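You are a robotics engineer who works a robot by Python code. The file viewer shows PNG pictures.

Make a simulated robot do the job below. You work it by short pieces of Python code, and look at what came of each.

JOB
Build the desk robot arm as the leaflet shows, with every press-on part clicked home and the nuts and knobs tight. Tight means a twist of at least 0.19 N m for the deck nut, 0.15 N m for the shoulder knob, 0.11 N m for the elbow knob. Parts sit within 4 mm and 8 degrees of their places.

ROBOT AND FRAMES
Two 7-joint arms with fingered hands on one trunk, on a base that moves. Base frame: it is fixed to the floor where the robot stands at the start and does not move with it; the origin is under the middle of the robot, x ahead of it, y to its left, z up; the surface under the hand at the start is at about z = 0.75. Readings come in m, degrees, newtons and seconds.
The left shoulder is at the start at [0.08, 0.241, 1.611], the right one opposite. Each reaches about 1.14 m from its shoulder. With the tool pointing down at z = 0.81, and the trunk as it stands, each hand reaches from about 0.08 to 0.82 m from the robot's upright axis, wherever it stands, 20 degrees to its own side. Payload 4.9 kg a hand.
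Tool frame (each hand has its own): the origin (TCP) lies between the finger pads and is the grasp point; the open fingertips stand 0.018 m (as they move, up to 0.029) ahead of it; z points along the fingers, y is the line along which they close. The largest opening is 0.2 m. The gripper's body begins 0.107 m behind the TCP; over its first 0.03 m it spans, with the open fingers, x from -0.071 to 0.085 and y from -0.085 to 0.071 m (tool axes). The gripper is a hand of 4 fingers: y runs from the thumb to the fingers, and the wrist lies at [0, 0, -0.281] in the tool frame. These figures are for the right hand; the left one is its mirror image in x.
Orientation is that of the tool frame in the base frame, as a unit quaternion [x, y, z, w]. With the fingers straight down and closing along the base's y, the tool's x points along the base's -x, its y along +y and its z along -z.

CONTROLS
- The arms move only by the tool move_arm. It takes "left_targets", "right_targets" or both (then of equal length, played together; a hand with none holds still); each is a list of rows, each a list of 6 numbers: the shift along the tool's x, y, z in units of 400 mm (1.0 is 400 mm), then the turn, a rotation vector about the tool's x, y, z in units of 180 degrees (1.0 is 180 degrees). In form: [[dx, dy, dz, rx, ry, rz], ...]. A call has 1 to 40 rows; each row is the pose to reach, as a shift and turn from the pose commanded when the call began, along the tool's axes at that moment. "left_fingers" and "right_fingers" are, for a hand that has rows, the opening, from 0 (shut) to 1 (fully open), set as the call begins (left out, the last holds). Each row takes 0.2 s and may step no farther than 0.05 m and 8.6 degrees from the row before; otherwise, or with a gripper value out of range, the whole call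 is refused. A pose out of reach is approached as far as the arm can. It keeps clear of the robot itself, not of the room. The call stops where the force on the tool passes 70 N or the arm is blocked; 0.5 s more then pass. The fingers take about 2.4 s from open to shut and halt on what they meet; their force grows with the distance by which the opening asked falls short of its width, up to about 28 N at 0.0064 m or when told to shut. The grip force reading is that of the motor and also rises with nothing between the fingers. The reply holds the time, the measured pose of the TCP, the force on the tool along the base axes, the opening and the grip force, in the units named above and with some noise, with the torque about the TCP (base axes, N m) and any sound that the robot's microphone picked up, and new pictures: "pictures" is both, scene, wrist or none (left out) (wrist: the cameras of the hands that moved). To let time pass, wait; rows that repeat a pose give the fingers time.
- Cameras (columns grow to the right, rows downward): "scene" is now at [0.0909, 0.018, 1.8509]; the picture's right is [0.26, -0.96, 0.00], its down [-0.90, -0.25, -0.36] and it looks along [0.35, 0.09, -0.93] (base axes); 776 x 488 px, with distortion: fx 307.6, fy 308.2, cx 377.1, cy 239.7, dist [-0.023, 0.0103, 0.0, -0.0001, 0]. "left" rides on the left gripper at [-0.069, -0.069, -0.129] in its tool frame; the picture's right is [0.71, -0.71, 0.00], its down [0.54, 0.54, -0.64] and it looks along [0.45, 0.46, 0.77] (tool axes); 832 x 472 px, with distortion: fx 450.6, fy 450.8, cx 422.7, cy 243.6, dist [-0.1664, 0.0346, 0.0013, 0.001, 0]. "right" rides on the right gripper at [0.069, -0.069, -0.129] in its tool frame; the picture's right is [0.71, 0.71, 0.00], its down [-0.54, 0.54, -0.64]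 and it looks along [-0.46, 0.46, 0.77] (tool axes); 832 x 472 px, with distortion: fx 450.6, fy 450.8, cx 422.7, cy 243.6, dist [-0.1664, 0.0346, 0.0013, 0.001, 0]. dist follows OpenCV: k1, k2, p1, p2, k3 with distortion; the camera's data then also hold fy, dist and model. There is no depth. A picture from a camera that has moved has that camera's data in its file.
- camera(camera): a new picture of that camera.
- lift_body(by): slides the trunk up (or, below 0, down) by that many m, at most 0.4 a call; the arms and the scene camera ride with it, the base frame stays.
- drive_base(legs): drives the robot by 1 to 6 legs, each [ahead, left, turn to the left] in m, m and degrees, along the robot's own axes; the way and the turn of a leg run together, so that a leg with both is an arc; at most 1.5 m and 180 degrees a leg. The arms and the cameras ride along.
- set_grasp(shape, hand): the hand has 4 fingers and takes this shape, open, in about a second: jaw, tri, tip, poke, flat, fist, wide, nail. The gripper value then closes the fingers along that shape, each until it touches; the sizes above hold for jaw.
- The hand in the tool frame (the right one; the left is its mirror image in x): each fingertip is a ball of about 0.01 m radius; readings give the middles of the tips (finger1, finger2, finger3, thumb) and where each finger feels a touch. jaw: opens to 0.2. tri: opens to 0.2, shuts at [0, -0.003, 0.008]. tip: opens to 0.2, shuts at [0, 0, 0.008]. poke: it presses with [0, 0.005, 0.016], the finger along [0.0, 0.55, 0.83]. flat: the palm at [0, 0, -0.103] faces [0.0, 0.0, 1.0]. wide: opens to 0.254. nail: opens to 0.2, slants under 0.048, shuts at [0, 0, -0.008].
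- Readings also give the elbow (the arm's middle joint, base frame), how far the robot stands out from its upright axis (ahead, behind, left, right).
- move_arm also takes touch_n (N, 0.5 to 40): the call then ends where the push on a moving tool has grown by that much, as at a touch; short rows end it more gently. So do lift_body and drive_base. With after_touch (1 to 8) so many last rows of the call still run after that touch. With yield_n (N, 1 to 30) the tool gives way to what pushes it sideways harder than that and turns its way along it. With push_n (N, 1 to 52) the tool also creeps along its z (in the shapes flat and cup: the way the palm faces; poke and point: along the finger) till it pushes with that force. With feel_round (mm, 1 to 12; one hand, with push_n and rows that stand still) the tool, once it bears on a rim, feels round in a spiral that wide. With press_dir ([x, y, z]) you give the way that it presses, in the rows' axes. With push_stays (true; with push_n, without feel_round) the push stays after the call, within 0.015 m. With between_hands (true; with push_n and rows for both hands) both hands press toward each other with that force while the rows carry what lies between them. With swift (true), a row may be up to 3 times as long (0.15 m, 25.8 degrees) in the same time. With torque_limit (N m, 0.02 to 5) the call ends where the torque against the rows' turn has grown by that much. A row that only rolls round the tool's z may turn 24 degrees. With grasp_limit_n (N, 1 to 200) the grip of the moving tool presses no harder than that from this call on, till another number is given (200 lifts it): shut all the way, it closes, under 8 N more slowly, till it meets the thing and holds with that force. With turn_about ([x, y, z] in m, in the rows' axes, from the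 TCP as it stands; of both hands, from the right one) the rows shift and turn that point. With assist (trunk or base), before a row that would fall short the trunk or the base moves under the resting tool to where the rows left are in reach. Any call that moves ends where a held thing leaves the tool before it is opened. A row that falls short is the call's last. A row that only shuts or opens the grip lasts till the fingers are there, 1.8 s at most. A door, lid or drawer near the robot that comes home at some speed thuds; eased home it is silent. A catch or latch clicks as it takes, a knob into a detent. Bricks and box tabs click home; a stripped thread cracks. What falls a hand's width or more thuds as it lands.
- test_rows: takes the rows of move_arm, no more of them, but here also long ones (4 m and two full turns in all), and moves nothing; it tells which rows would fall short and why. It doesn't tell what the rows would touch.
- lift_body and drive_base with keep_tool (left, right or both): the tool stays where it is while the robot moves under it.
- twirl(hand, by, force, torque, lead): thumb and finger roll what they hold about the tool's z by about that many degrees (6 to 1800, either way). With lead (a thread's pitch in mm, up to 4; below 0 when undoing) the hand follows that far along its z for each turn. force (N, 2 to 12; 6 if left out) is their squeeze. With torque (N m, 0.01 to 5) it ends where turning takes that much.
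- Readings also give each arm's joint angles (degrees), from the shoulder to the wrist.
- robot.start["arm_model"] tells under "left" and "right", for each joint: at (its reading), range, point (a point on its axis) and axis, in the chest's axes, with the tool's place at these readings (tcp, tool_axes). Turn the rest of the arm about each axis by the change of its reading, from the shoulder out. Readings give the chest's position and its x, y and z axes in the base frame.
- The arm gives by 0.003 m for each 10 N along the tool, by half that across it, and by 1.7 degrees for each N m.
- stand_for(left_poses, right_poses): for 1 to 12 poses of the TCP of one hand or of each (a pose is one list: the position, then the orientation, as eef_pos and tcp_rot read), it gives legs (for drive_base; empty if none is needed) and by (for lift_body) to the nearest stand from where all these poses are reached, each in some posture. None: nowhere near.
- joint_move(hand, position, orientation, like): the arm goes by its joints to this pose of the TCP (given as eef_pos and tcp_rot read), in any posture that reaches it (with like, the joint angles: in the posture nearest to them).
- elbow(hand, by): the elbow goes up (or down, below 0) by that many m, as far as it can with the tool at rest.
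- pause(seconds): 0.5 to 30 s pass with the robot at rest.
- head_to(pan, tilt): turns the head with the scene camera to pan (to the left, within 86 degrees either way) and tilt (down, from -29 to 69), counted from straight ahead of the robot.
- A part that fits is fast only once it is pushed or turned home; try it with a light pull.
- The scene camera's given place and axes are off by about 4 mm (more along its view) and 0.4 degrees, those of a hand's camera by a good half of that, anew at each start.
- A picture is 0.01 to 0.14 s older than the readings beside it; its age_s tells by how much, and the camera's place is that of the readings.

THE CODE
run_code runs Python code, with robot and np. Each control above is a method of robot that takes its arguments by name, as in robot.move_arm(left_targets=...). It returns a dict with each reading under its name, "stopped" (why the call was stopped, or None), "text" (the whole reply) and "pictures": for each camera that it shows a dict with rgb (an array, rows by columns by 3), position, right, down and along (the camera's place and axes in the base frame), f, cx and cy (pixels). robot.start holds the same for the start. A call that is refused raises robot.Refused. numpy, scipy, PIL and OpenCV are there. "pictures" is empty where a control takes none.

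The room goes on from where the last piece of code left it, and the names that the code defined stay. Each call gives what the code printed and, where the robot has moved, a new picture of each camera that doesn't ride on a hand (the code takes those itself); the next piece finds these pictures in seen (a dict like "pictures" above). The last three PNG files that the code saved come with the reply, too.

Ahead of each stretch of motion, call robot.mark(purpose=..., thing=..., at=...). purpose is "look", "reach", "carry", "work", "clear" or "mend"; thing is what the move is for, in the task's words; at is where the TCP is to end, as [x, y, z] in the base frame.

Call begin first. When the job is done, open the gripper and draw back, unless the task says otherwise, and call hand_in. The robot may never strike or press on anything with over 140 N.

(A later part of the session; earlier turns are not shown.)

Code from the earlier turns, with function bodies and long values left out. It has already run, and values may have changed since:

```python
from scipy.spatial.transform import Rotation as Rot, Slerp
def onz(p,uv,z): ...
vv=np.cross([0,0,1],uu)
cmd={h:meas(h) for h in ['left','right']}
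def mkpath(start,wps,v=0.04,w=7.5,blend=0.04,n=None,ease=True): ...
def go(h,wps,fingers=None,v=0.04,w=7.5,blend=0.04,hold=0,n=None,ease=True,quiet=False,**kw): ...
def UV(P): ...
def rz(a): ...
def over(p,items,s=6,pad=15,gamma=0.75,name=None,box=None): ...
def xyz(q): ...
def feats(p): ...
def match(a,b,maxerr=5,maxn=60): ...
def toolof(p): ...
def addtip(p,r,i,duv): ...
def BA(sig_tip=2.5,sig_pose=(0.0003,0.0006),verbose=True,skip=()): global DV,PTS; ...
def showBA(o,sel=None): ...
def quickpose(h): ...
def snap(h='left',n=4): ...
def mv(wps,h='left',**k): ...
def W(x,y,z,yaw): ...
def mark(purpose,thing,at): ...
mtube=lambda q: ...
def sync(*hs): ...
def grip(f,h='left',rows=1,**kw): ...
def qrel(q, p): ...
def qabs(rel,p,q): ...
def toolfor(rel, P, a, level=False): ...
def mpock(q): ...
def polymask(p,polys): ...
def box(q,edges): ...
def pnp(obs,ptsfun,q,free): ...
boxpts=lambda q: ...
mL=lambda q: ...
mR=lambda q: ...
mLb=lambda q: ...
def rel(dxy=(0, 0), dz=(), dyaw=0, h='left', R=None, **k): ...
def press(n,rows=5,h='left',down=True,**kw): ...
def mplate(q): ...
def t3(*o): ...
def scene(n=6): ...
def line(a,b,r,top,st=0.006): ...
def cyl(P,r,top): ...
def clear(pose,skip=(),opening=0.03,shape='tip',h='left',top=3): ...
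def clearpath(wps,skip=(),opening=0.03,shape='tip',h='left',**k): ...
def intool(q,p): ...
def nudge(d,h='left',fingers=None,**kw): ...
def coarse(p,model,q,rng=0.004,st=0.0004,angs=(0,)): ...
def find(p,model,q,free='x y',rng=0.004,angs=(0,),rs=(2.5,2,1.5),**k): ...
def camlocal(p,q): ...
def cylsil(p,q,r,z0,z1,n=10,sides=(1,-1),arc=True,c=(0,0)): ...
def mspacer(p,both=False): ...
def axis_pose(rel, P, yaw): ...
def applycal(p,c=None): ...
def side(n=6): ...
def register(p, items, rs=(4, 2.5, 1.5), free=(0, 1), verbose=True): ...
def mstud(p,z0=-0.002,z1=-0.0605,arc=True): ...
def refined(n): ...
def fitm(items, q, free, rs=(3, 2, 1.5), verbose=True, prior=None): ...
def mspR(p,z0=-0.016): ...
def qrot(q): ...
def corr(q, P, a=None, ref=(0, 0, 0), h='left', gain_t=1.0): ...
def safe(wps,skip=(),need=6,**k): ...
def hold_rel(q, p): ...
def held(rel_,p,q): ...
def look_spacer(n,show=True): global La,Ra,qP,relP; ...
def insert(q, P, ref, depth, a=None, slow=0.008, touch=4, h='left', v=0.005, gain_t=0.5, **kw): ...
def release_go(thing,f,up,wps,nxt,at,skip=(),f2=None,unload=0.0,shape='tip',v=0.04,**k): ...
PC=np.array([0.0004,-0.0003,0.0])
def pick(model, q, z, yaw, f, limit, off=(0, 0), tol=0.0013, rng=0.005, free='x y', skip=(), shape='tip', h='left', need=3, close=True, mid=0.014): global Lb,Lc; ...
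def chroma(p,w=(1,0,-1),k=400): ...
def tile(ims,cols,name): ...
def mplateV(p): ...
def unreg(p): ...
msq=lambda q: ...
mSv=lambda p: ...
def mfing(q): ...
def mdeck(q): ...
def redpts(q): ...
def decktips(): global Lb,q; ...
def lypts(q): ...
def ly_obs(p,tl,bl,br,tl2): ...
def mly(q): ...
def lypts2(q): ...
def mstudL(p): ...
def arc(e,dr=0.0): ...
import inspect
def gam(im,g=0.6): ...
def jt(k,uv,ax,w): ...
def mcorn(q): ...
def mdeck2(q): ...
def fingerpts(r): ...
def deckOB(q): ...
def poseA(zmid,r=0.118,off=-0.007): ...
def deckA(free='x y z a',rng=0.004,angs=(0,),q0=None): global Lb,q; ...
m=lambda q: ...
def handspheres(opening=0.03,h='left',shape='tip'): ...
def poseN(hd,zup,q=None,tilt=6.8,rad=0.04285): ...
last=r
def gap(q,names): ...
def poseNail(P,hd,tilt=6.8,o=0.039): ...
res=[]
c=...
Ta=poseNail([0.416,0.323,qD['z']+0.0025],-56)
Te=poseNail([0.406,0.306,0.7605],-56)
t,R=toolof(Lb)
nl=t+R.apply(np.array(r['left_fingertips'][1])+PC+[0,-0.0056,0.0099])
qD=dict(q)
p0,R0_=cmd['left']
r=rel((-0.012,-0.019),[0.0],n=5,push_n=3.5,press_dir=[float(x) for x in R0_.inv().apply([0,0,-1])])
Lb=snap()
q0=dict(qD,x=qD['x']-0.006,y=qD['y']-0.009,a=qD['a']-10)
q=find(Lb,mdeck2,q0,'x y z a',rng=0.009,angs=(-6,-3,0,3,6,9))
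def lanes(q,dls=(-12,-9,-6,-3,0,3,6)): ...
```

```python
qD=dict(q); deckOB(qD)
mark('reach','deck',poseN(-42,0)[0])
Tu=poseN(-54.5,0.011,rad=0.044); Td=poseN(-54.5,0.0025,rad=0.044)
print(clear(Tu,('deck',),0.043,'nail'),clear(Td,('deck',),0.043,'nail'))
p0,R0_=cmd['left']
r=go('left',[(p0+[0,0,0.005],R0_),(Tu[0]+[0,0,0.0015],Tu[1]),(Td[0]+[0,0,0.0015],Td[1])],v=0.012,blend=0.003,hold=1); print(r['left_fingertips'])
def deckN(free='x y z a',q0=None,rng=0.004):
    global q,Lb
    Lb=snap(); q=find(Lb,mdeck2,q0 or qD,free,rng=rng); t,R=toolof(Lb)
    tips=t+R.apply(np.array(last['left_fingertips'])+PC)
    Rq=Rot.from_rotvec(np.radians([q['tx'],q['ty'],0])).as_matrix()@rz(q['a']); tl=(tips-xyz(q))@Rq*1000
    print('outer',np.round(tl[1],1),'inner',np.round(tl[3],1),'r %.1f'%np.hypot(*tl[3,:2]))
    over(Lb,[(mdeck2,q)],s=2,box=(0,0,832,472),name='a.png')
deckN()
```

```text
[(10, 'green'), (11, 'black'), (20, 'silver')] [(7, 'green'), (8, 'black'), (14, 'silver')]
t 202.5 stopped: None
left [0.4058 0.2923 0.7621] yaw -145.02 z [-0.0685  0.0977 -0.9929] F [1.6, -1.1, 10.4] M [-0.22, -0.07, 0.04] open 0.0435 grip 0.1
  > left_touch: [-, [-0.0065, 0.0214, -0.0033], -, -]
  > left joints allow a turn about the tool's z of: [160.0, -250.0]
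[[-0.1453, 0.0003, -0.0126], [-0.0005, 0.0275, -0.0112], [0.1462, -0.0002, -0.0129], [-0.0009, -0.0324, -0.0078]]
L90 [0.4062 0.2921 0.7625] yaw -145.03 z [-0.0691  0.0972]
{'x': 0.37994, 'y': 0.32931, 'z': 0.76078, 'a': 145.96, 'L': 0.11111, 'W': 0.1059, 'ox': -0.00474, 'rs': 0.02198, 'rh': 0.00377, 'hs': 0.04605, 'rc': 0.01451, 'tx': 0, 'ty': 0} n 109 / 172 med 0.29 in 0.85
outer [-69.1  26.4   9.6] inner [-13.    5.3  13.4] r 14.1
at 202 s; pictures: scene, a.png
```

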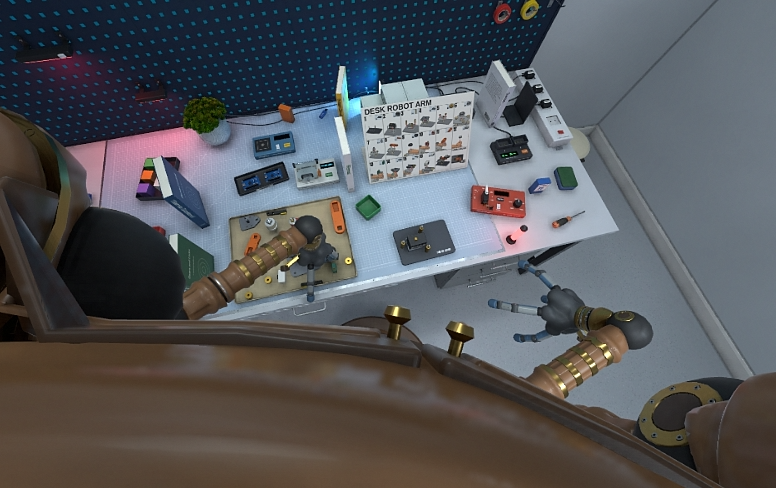

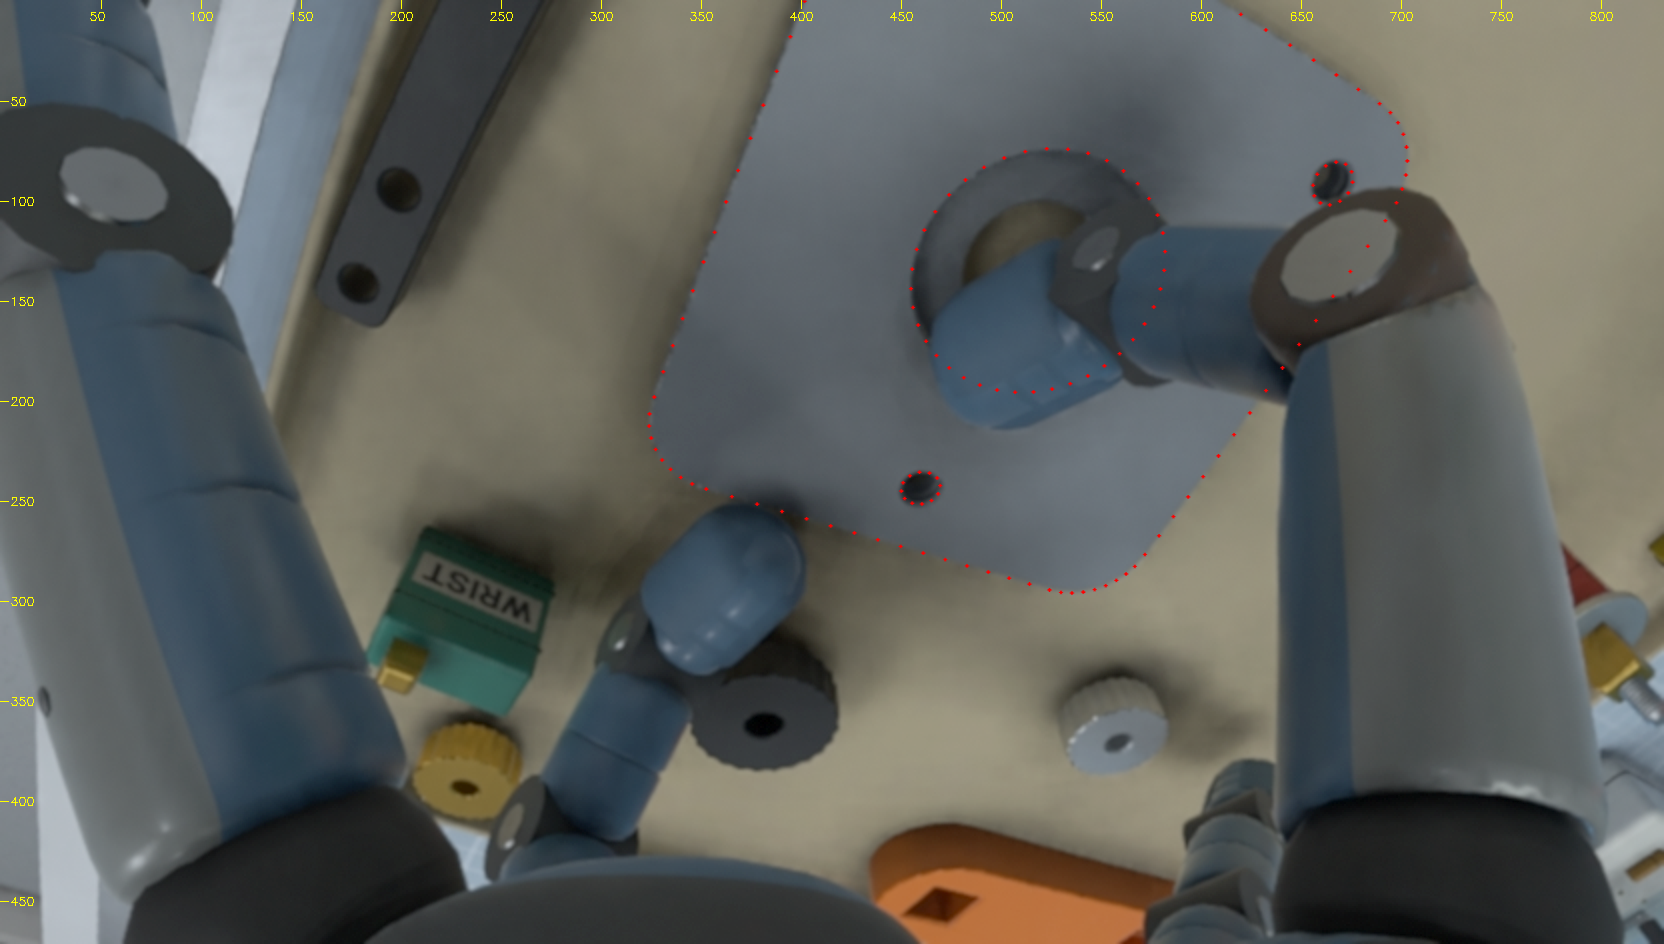

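```python
mark('mend','deck',Td[0])
d_=np.array([np.cos(np.radians(-54.5)),np.sin(np.radians(-54.5))])
r=rel(d_*0.001,[0.0055],n=2); print(r['left_fingertips'])
deckN()
```

```text
t 203.4 stopped: None
left [0.4049 0.292  0.7646] yaw -145.02 z [-0.0716  0.1009 -0.9923] F [-0.1, 1.1, 1.9] M [-0.06, -0.03, 0.02] open 0.0482 grip 0.0
  > left_touch: [-, [0.0007, 0.0342, 0.0067], -, -]
  > left joints allow a turn about the tool's z of: [160.0, -250.0]
[[-0.1453, 0.0003, -0.0126], [0.0005, 0.0369, -0.0026], [0.1462, -0.0002, -0.0129], [-0.0009, -0.0324, -0.0078]]
L91 [0.4069 0.2918 0.7637] yaw -145.05 z [-0.0722  0.0993]
{'x': 0.37988, 'y': 0.32806, 'z': 0.76068, 'a': 146.39, 'L': 0.11111, 'W': 0.1059, 'ox': -0.00474, 'rs': 0.02198, 'rh': 0.00377, 'hs': 0.04605, 'rc': 0.01451, 'tx': 0, 'ty': 0} n 63 / 172 med 0.22 in 0.79
outer [-77.   27.8   1.1] inner [-13.1   4.2  14.8] r 13.7
at 203 s; pictures: scene, a.png
```

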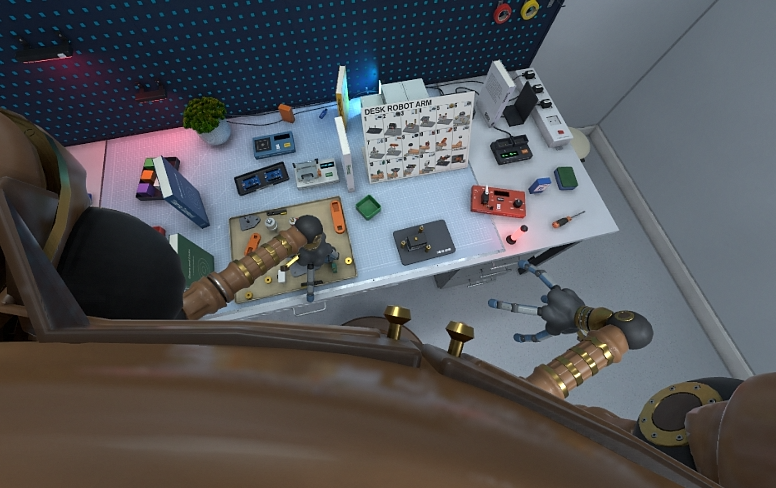

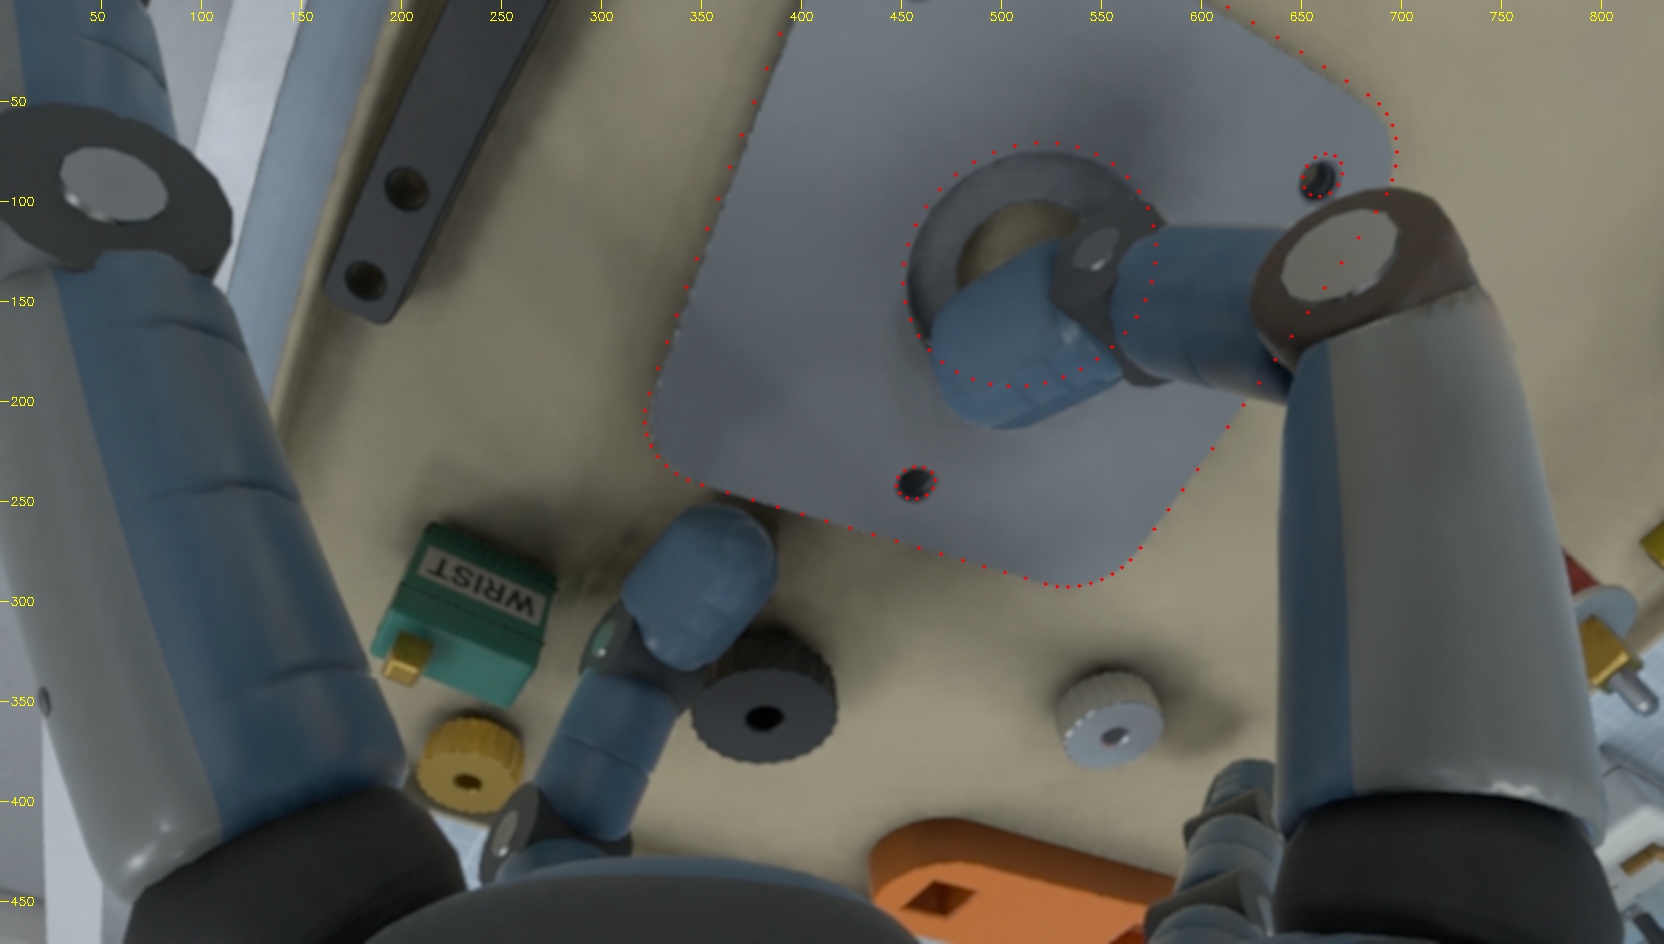

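```python
q=find(Lb,mdeck2,dict(qD,x=0.3808,y=0.3288,z=0.7600,a=146.2),'x y z a'); qD=dict(q)
mark('reach','deck',poseN(-42.5,0)[0])
sync('left'); z0=cmd['left'][0][2]
Ta=poseN(-48.5,0,rad=0.0432); Tb=poseN(-42.5,0,rad=0.0422); print(Tb[0],z0)
r=go('left',[(np.r_[Ta[0][:2],z0-0.002],Ta[1]),(np.r_[Tb[0][:2],z0-0.004],Tb[1])],n=6,hold=1); print(r['left_fingertips'])
deckN()
```

```text
{'x': 0.38165, 'y': 0.32853, 'z': 0.75894, 'a': 146.24, 'L': 0.11111, 'W': 0.1059, 'ox': -0.00474, 'rs': 0.02198, 'rh': 0.00377, 'hs': 0.04605, 'rc': 0.01451, 'tx': 0, 'ty': 0} n 113 / 172 med 0.26 in 0.84
[0.412  0.3002 0.7558] 0.7637267111834294
t 204.9 stopped: None
left [0.4096 0.3008 0.7611] yaw -132.38 z [-0.091   0.0777 -0.9928] F [1.0, 1.2, 1.0] M [-0.01, 0.01, 0.01] open 0.0465 grip 0.2
  > left joints allow a turn about the tool's z of: [160.0, -240.0]
[[-0.1453, 0.0003, -0.0126], [-0.0005, 0.0312, -0.0075], [0.1462, -0.0002, -0.0129], [-0.0009, -0.0324, -0.0078]]
L92 [0.4109 0.3002 0.7609] yaw -132.39 z [-0.089  0.078]
{'x': 0.3812, 'y': 0.32884, 'z': 0.76046, 'a': 146.11, 'L': 0.11111, 'W': 0.1059, 'ox': -0.00474, 'rs': 0.02198, 'rh': 0.00377, 'hs': 0.04605, 'rc': 0.01451, 'tx': 0, 'ty': 0} n 102 / 172 med 0.24 in 0.89
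outer [-71.8  12.    4.2] inner [-9.3  3.  12. ] r 9.8
at 205 s; pictures: scene, a.png
```

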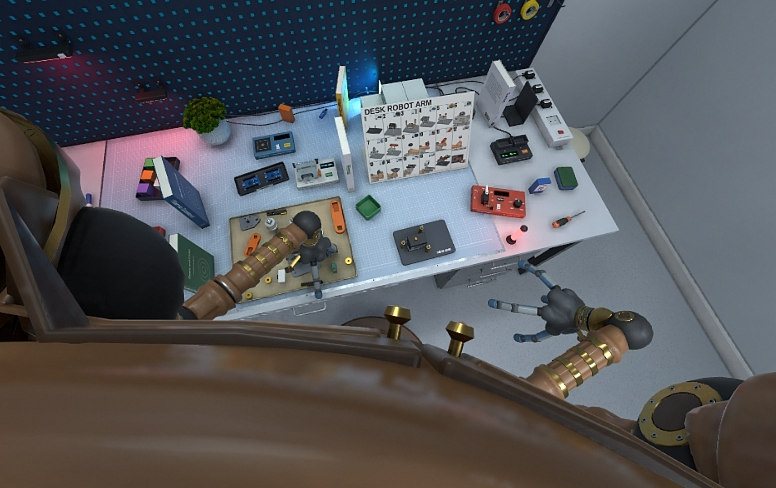

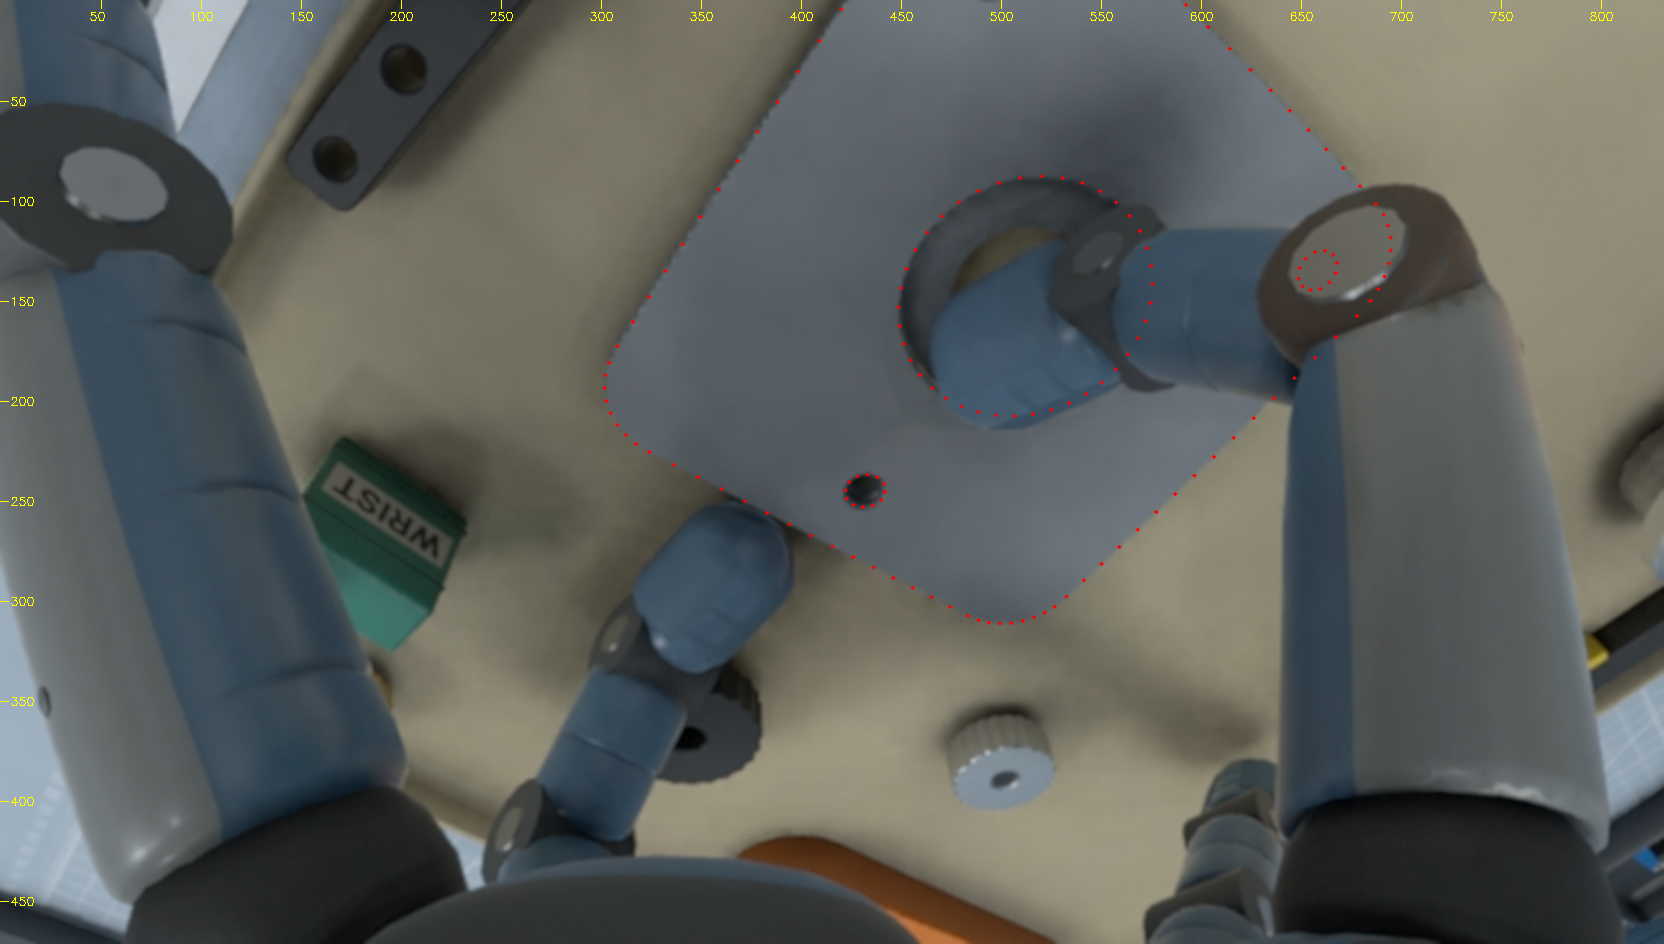

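```python
qD=dict(q); sync('left'); p0,R0_=cmd['left']
d3=np.array([np.cos(np.radians(-42.5)),np.sin(np.radians(-42.5)),0])
m=p0+R0_.apply([0,0.031,-0.008]); Rn=Rot.from_rotvec(np.cross([0,0,1],d3)*np.radians(-1.8))*R0_
Tn=m+d3*0.0015-Rn.apply([0,0.031,-0.008])
r=go('left',[(Tn+[0,0,-0.0005],Rn),(Tn+[0,0,-0.004],Rn)],n=4,touch_n=2.0,ease=False); print(r['left_fingertips'])
deckN()
```

```text
t 206.4 stopped: stopped in row 4 (left hand): the force on the tool changed by as much as was asked; the commanded pose now lies on the row's line, as far along as the tool got
left [0.4098 0.3003 0.7582] yaw -132.42 z [-0.0738  0.0635 -0.9952] F [0.4, -0.2, 0.6] M [-0.01, -0.03, 0.01] open 0.0465 grip 0.1
  > left_touch: [-, [0.0001, 0.0324, 0.0025], -, -]
  > left joints allow a turn about the tool's z of: [160.0, -240.0]
  > stopped in row 4 (left hand): the force on the tool changed by as much as was asked; the commanded pose now lies on the row's line, as far along as the tool got
[[-0.1453, 0.0003, -0.0126], [-0.0005, 0.0312, -0.0075], [0.1462, -0.0002, -0.0129], [-0.0009, -0.0324, -0.0078]]
L93 [0.4119 0.3002 0.7595] yaw -132.42 z [-0.074   0.0655]
{'x': 0.38145, 'y': 0.32888, 'z': 0.76075, 'a': 146.13, 'L': 0.11111, 'W': 0.1059, 'ox': -0.00474, 'rs': 0.02198, 'rh': 0.00377, 'hs': 0.04605, 'rc': 0.01451, 'tx': 0, 'ty': 0} n 100 / 172 med 0.25 in 0.86
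outer [-72.4  11.6   3.2] inner [-9.8  2.6  9.7] r 10.1
at 206 s; pictures: scene, a.png
```

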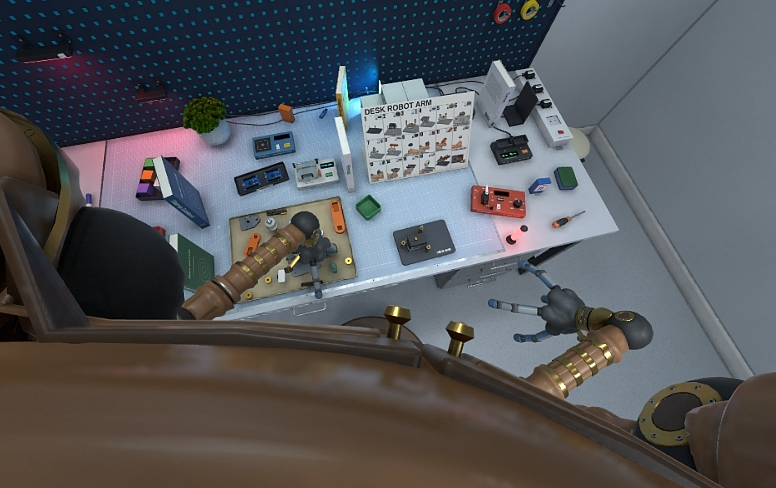

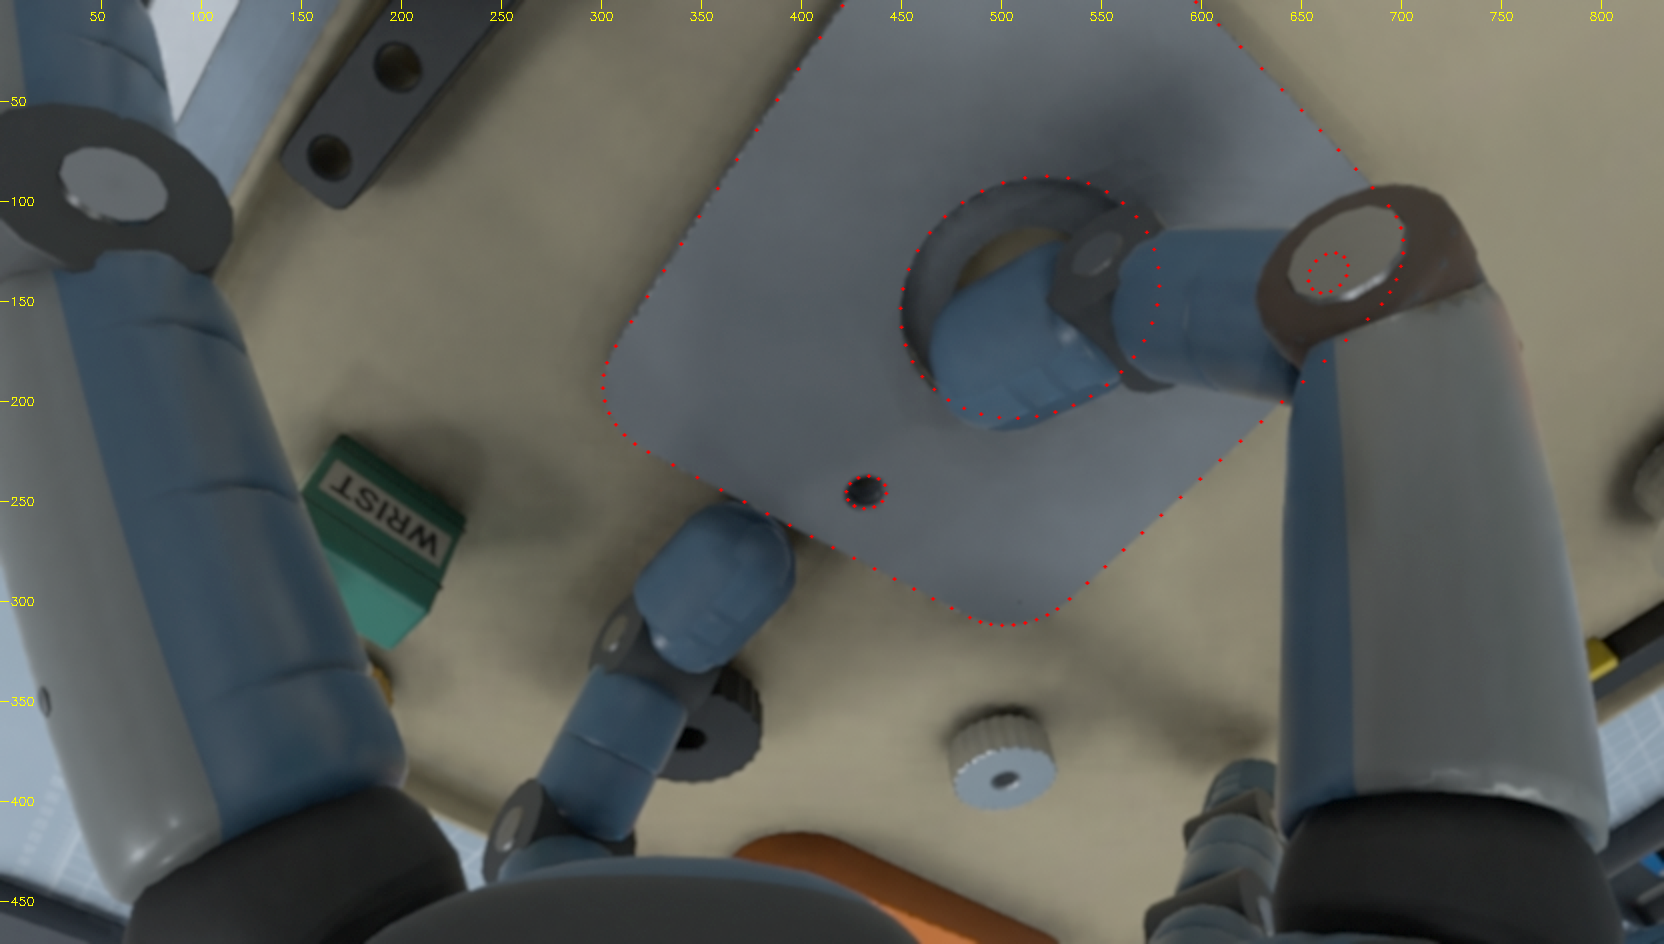

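```python
r=press(4,rows=3); print(r['left_fingertips'])
p0,R0_=cmd['left']
r=grip(0,grasp_limit_n=10,push_n=5,press_dir=[float(x) for x in R0_.inv().apply([0,0,-1])]); last=r; print(r['left_fingertips'])
deckN('x y z a tx ty')
```

```text
t 207.1 stopped: None
left [0.4097 0.3004 0.7577] yaw -132.40 z [-0.0657  0.0649 -0.9957] F [-1.1, -0.5, 3.7] M [0.0, 0.02, 0.01] open 0.0466 grip 0.0
  > left_mean force: [-0.13, 0.32, 2.5]
  > left_touch: [-, [0.0003, 0.0321, 0.0012], -, [-0.0007, -0.0243, 0.0014]]
  > right_mean force: [0.11, -0.04, -0.6]
  > left joints allow a turn about the tool's z of: [160.0, -240.0]
moved mm [ 0.1059 -0.0237 -0.965 ]
[[-0.1453, 0.0003, -0.0126], [-0.0005, 0.0312, -0.0075], [0.1462, -0.0002, -0.0129], [-0.0002, -0.0313, -0.0088]]
t 208.6 stopped: None
left [0.4111 0.3005 0.7566] yaw -132.40 z [-0.0657  0.0649 -0.9957] F [0.6, -0.1, 3.9] M [0.15, -0.13, -0.03] open 0.0347 grip 10.8
  > left_touch: [-, [-0.0036, 0.0199, -0.001], [0.1354, 0.0009, 0.0032], [0.0008, -0.0198, 0.0008]]
  > left joints allow a turn about the tool's z of: [160.0, -240.0]
[[-0.1334, 0.0, -0.0035], [-0.0004, 0.0265, -0.0084], [0.1353, 0.0003, -0.004], [0.0, -0.0269, -0.0074]]
L94 [0.412  0.2989 0.759 ] yaw -132.32 z [-0.0639  0.0643]
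{'x': 0.38143, 'y': 0.32794, 'z': 0.76095, 'a': 145.88, 'L': 0.11111, 'W': 0.1059, 'ox': -0.00474, 'rs': 0.02198, 'rh': 0.00377, 'hs': 0.04605, 'rc': 0.01451, 'tx': 0.12, 'ty': -0.01} n 101 / 172 med 0.25 in 0.83
outer [-68.2  10.8   4.1] inner [-15.5   2.8   7.9] r 15.7
at 209 s; pictures: scene, a.png
```

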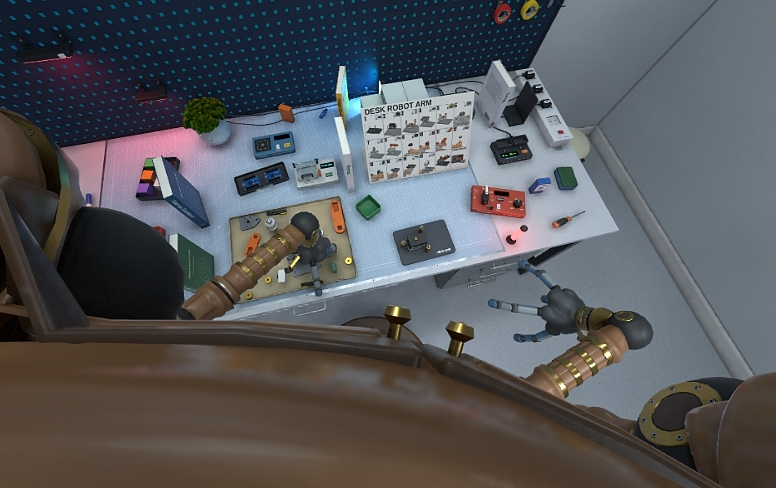

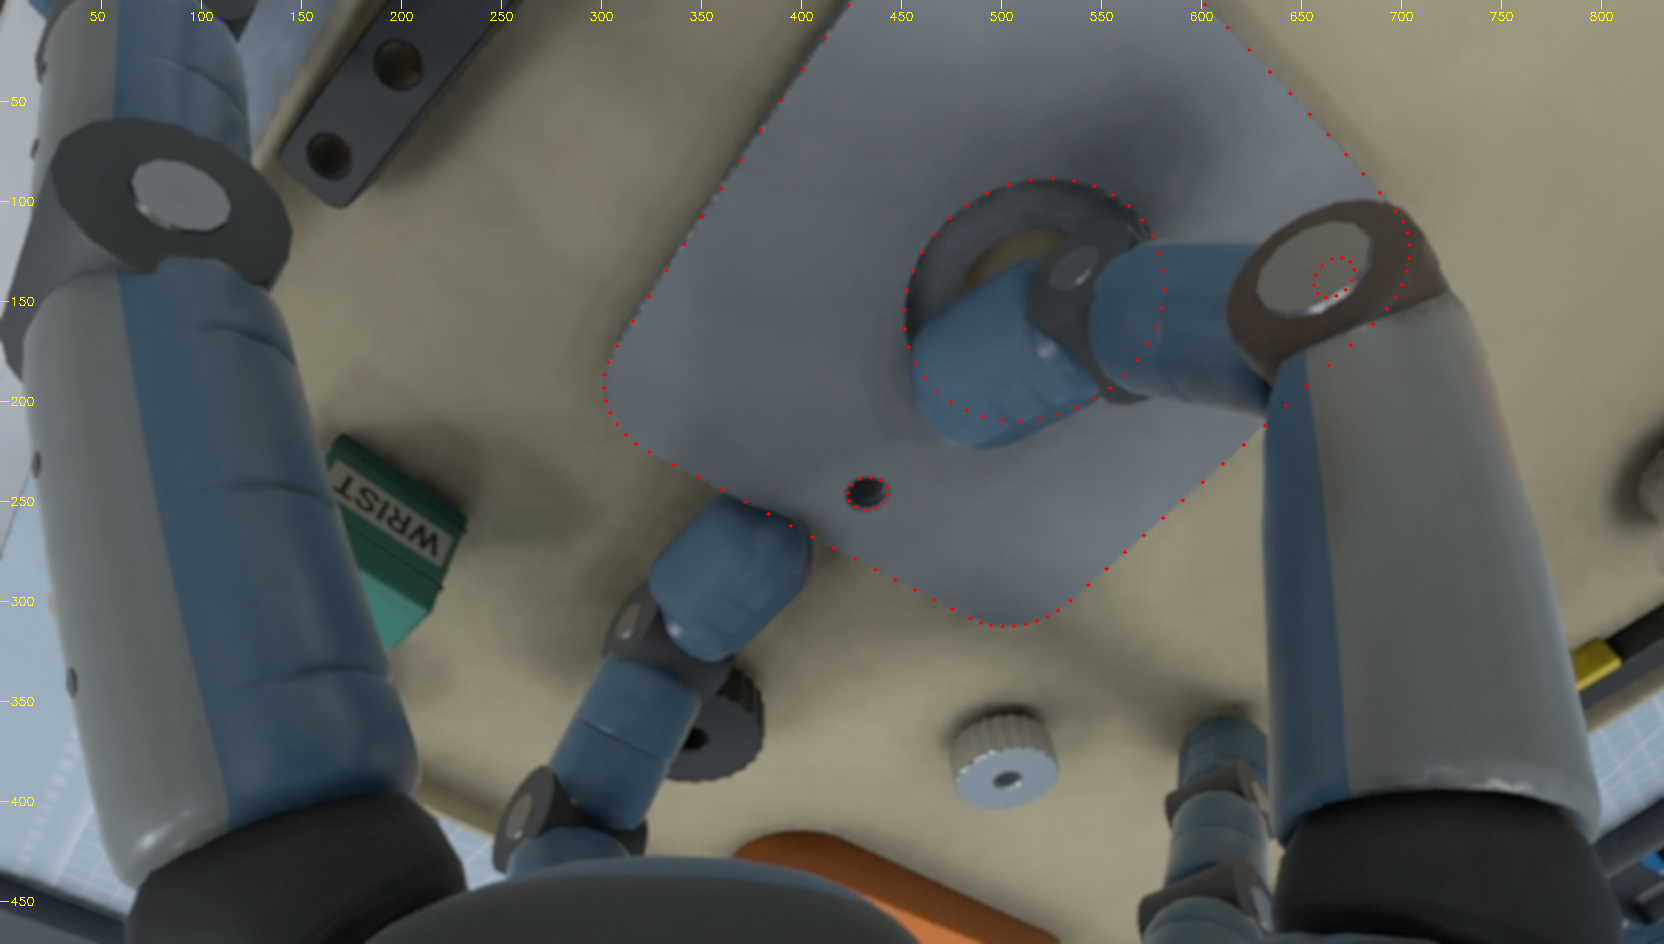

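```python
qD=dict(q); sync('left')
mark('carry','deck',[0.412,0.299,0.77])
r=rel((0,0),[0.012],n=4,hold=2); print(r['left_fingertips'])
deckN('x y z a tx ty',q0=dict(qD,z=qD['z']+0.008),rng=0.005)
```

```text
t 210.0 stopped: None
left [0.4102 0.3    0.7684] yaw -132.40 z [-0.0631  0.0639 -0.996 ] F [-0.5, -0.7, -1.5] M [0.04, -0.1, 0.0] open 0.0337 grip 10.0
  > left_mean force: [-0.37, -0.42, -0.96]
  > left_touch: [[-0.1073, 0.0005, 0.0005], [-0.0048, 0.0193, -0.0004], [0.1183, 0.0016, 0.0143], [-0.0011, -0.021, 0.0011]]
  > right_mean force: [-0.15, 0.31, 0.24]
  > left joints allow a turn about the tool's z of: [170.0, -240.0]
[[-0.1182, 0.0004, 0.0054], [-0.0005, 0.0253, -0.0079], [0.1176, 0.0002, 0.0064], [0.0, -0.0269, -0.0074]]
L95 [0.4124 0.3    0.7691] yaw -132.49 z [-0.0644  0.0636]
{'x': 0.38167, 'y': 0.32967, 'z': 0.77037, 'a': 145.11, 'L': 0.11111, 'W': 0.1059, 'ox': -0.00474, 'rs': 0.02198, 'rh': 0.00377, 'hs': 0.04605, 'rc': 0.01451, 'tx': -0.58, 'ty': -0.51} n 97 / 172 med 0.26 in 0.86
outer [-67.6  10.3   3.4] inner [-16.2   2.9   8.3] r 16.4
at 210 s; pictures: scene, a.png
```

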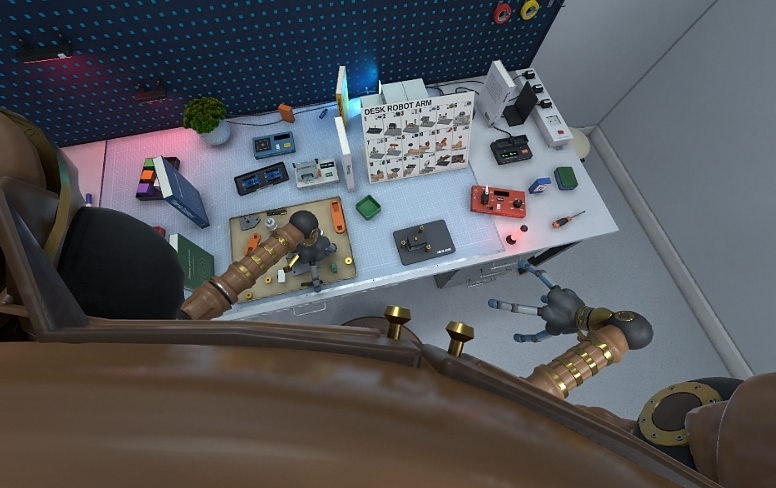

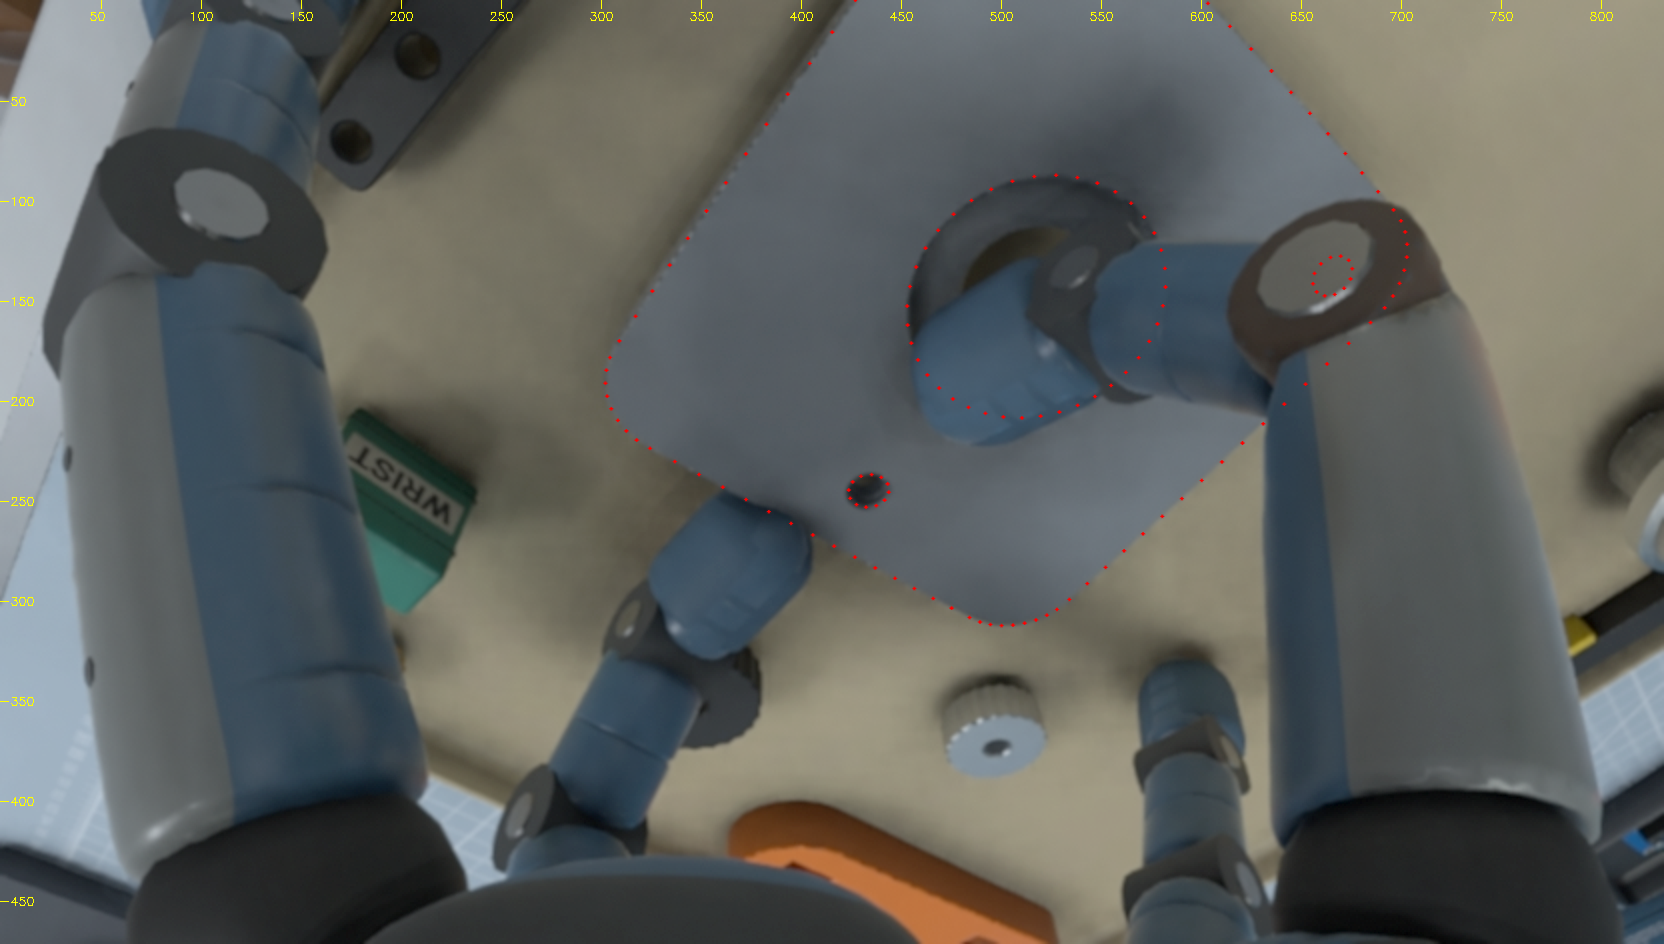

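```python
qD=dict(q); sync('left')
r=rel((0,0),[0.03],n=4); print(r['left_fingertips'])
deckN('x y z a tx ty',q0=dict(qD,z=qD['z']+0.03),rng=0.005)
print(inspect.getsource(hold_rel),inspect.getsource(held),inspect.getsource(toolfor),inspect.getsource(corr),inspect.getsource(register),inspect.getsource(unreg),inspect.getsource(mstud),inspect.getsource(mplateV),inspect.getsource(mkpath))
```

```text
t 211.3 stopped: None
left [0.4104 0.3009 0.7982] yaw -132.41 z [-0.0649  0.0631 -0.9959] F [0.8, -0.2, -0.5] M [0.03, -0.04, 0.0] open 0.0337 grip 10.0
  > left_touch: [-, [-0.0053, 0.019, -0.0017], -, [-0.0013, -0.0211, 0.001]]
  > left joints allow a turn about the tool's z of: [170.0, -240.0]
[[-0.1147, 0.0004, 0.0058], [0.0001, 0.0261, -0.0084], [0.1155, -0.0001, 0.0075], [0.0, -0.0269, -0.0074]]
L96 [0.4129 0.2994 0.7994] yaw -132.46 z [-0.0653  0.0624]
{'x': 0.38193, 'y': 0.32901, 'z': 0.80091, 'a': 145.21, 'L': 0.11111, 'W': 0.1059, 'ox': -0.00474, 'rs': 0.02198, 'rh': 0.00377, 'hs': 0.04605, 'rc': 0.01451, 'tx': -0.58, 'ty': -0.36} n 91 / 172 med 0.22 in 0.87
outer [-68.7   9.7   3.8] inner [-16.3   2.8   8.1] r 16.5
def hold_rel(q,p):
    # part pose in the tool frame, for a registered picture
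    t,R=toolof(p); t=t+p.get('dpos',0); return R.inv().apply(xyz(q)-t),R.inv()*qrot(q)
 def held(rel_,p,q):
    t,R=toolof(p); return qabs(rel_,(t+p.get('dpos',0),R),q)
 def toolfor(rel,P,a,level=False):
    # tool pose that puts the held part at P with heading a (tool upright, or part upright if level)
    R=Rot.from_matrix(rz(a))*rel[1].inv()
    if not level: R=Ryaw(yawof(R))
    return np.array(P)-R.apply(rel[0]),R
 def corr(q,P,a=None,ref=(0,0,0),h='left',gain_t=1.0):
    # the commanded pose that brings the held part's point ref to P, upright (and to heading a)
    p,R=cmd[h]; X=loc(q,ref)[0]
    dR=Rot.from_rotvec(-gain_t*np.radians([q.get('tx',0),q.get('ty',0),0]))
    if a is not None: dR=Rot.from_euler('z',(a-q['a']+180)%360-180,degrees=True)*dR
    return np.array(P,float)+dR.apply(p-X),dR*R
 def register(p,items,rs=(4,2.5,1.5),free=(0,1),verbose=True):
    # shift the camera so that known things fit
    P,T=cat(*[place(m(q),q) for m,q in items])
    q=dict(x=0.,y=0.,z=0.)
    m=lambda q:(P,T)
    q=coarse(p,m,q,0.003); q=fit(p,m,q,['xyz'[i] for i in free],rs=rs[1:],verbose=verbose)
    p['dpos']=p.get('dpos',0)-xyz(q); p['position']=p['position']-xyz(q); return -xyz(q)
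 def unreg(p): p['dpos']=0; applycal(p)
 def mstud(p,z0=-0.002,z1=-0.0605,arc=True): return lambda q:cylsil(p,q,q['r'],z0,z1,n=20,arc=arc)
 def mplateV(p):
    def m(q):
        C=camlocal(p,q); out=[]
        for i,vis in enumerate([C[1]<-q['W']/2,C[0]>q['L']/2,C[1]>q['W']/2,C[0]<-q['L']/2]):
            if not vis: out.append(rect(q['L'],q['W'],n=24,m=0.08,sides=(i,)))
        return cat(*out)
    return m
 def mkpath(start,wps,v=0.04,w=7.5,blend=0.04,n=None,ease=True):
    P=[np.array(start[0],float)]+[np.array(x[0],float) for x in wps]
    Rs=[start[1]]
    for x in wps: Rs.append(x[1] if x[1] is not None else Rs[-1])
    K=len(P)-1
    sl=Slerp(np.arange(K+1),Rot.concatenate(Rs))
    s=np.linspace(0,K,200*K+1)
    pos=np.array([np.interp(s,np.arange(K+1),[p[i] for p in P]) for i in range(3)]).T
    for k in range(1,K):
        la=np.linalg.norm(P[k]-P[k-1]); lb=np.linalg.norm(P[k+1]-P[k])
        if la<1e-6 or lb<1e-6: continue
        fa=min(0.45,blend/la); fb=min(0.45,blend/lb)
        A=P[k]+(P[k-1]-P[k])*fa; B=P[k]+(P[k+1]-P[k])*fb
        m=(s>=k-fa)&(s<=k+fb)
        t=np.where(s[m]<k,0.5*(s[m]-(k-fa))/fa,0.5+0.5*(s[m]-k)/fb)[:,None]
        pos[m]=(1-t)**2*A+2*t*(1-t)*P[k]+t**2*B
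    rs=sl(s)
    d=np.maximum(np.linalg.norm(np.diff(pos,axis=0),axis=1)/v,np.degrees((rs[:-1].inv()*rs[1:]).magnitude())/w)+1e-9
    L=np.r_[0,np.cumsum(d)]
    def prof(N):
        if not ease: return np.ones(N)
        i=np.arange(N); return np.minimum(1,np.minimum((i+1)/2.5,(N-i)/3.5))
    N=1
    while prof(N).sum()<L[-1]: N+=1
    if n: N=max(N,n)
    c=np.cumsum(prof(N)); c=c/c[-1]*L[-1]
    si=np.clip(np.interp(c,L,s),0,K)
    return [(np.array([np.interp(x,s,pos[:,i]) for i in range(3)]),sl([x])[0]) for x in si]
at 211 s; pictures: scene, a.png
```

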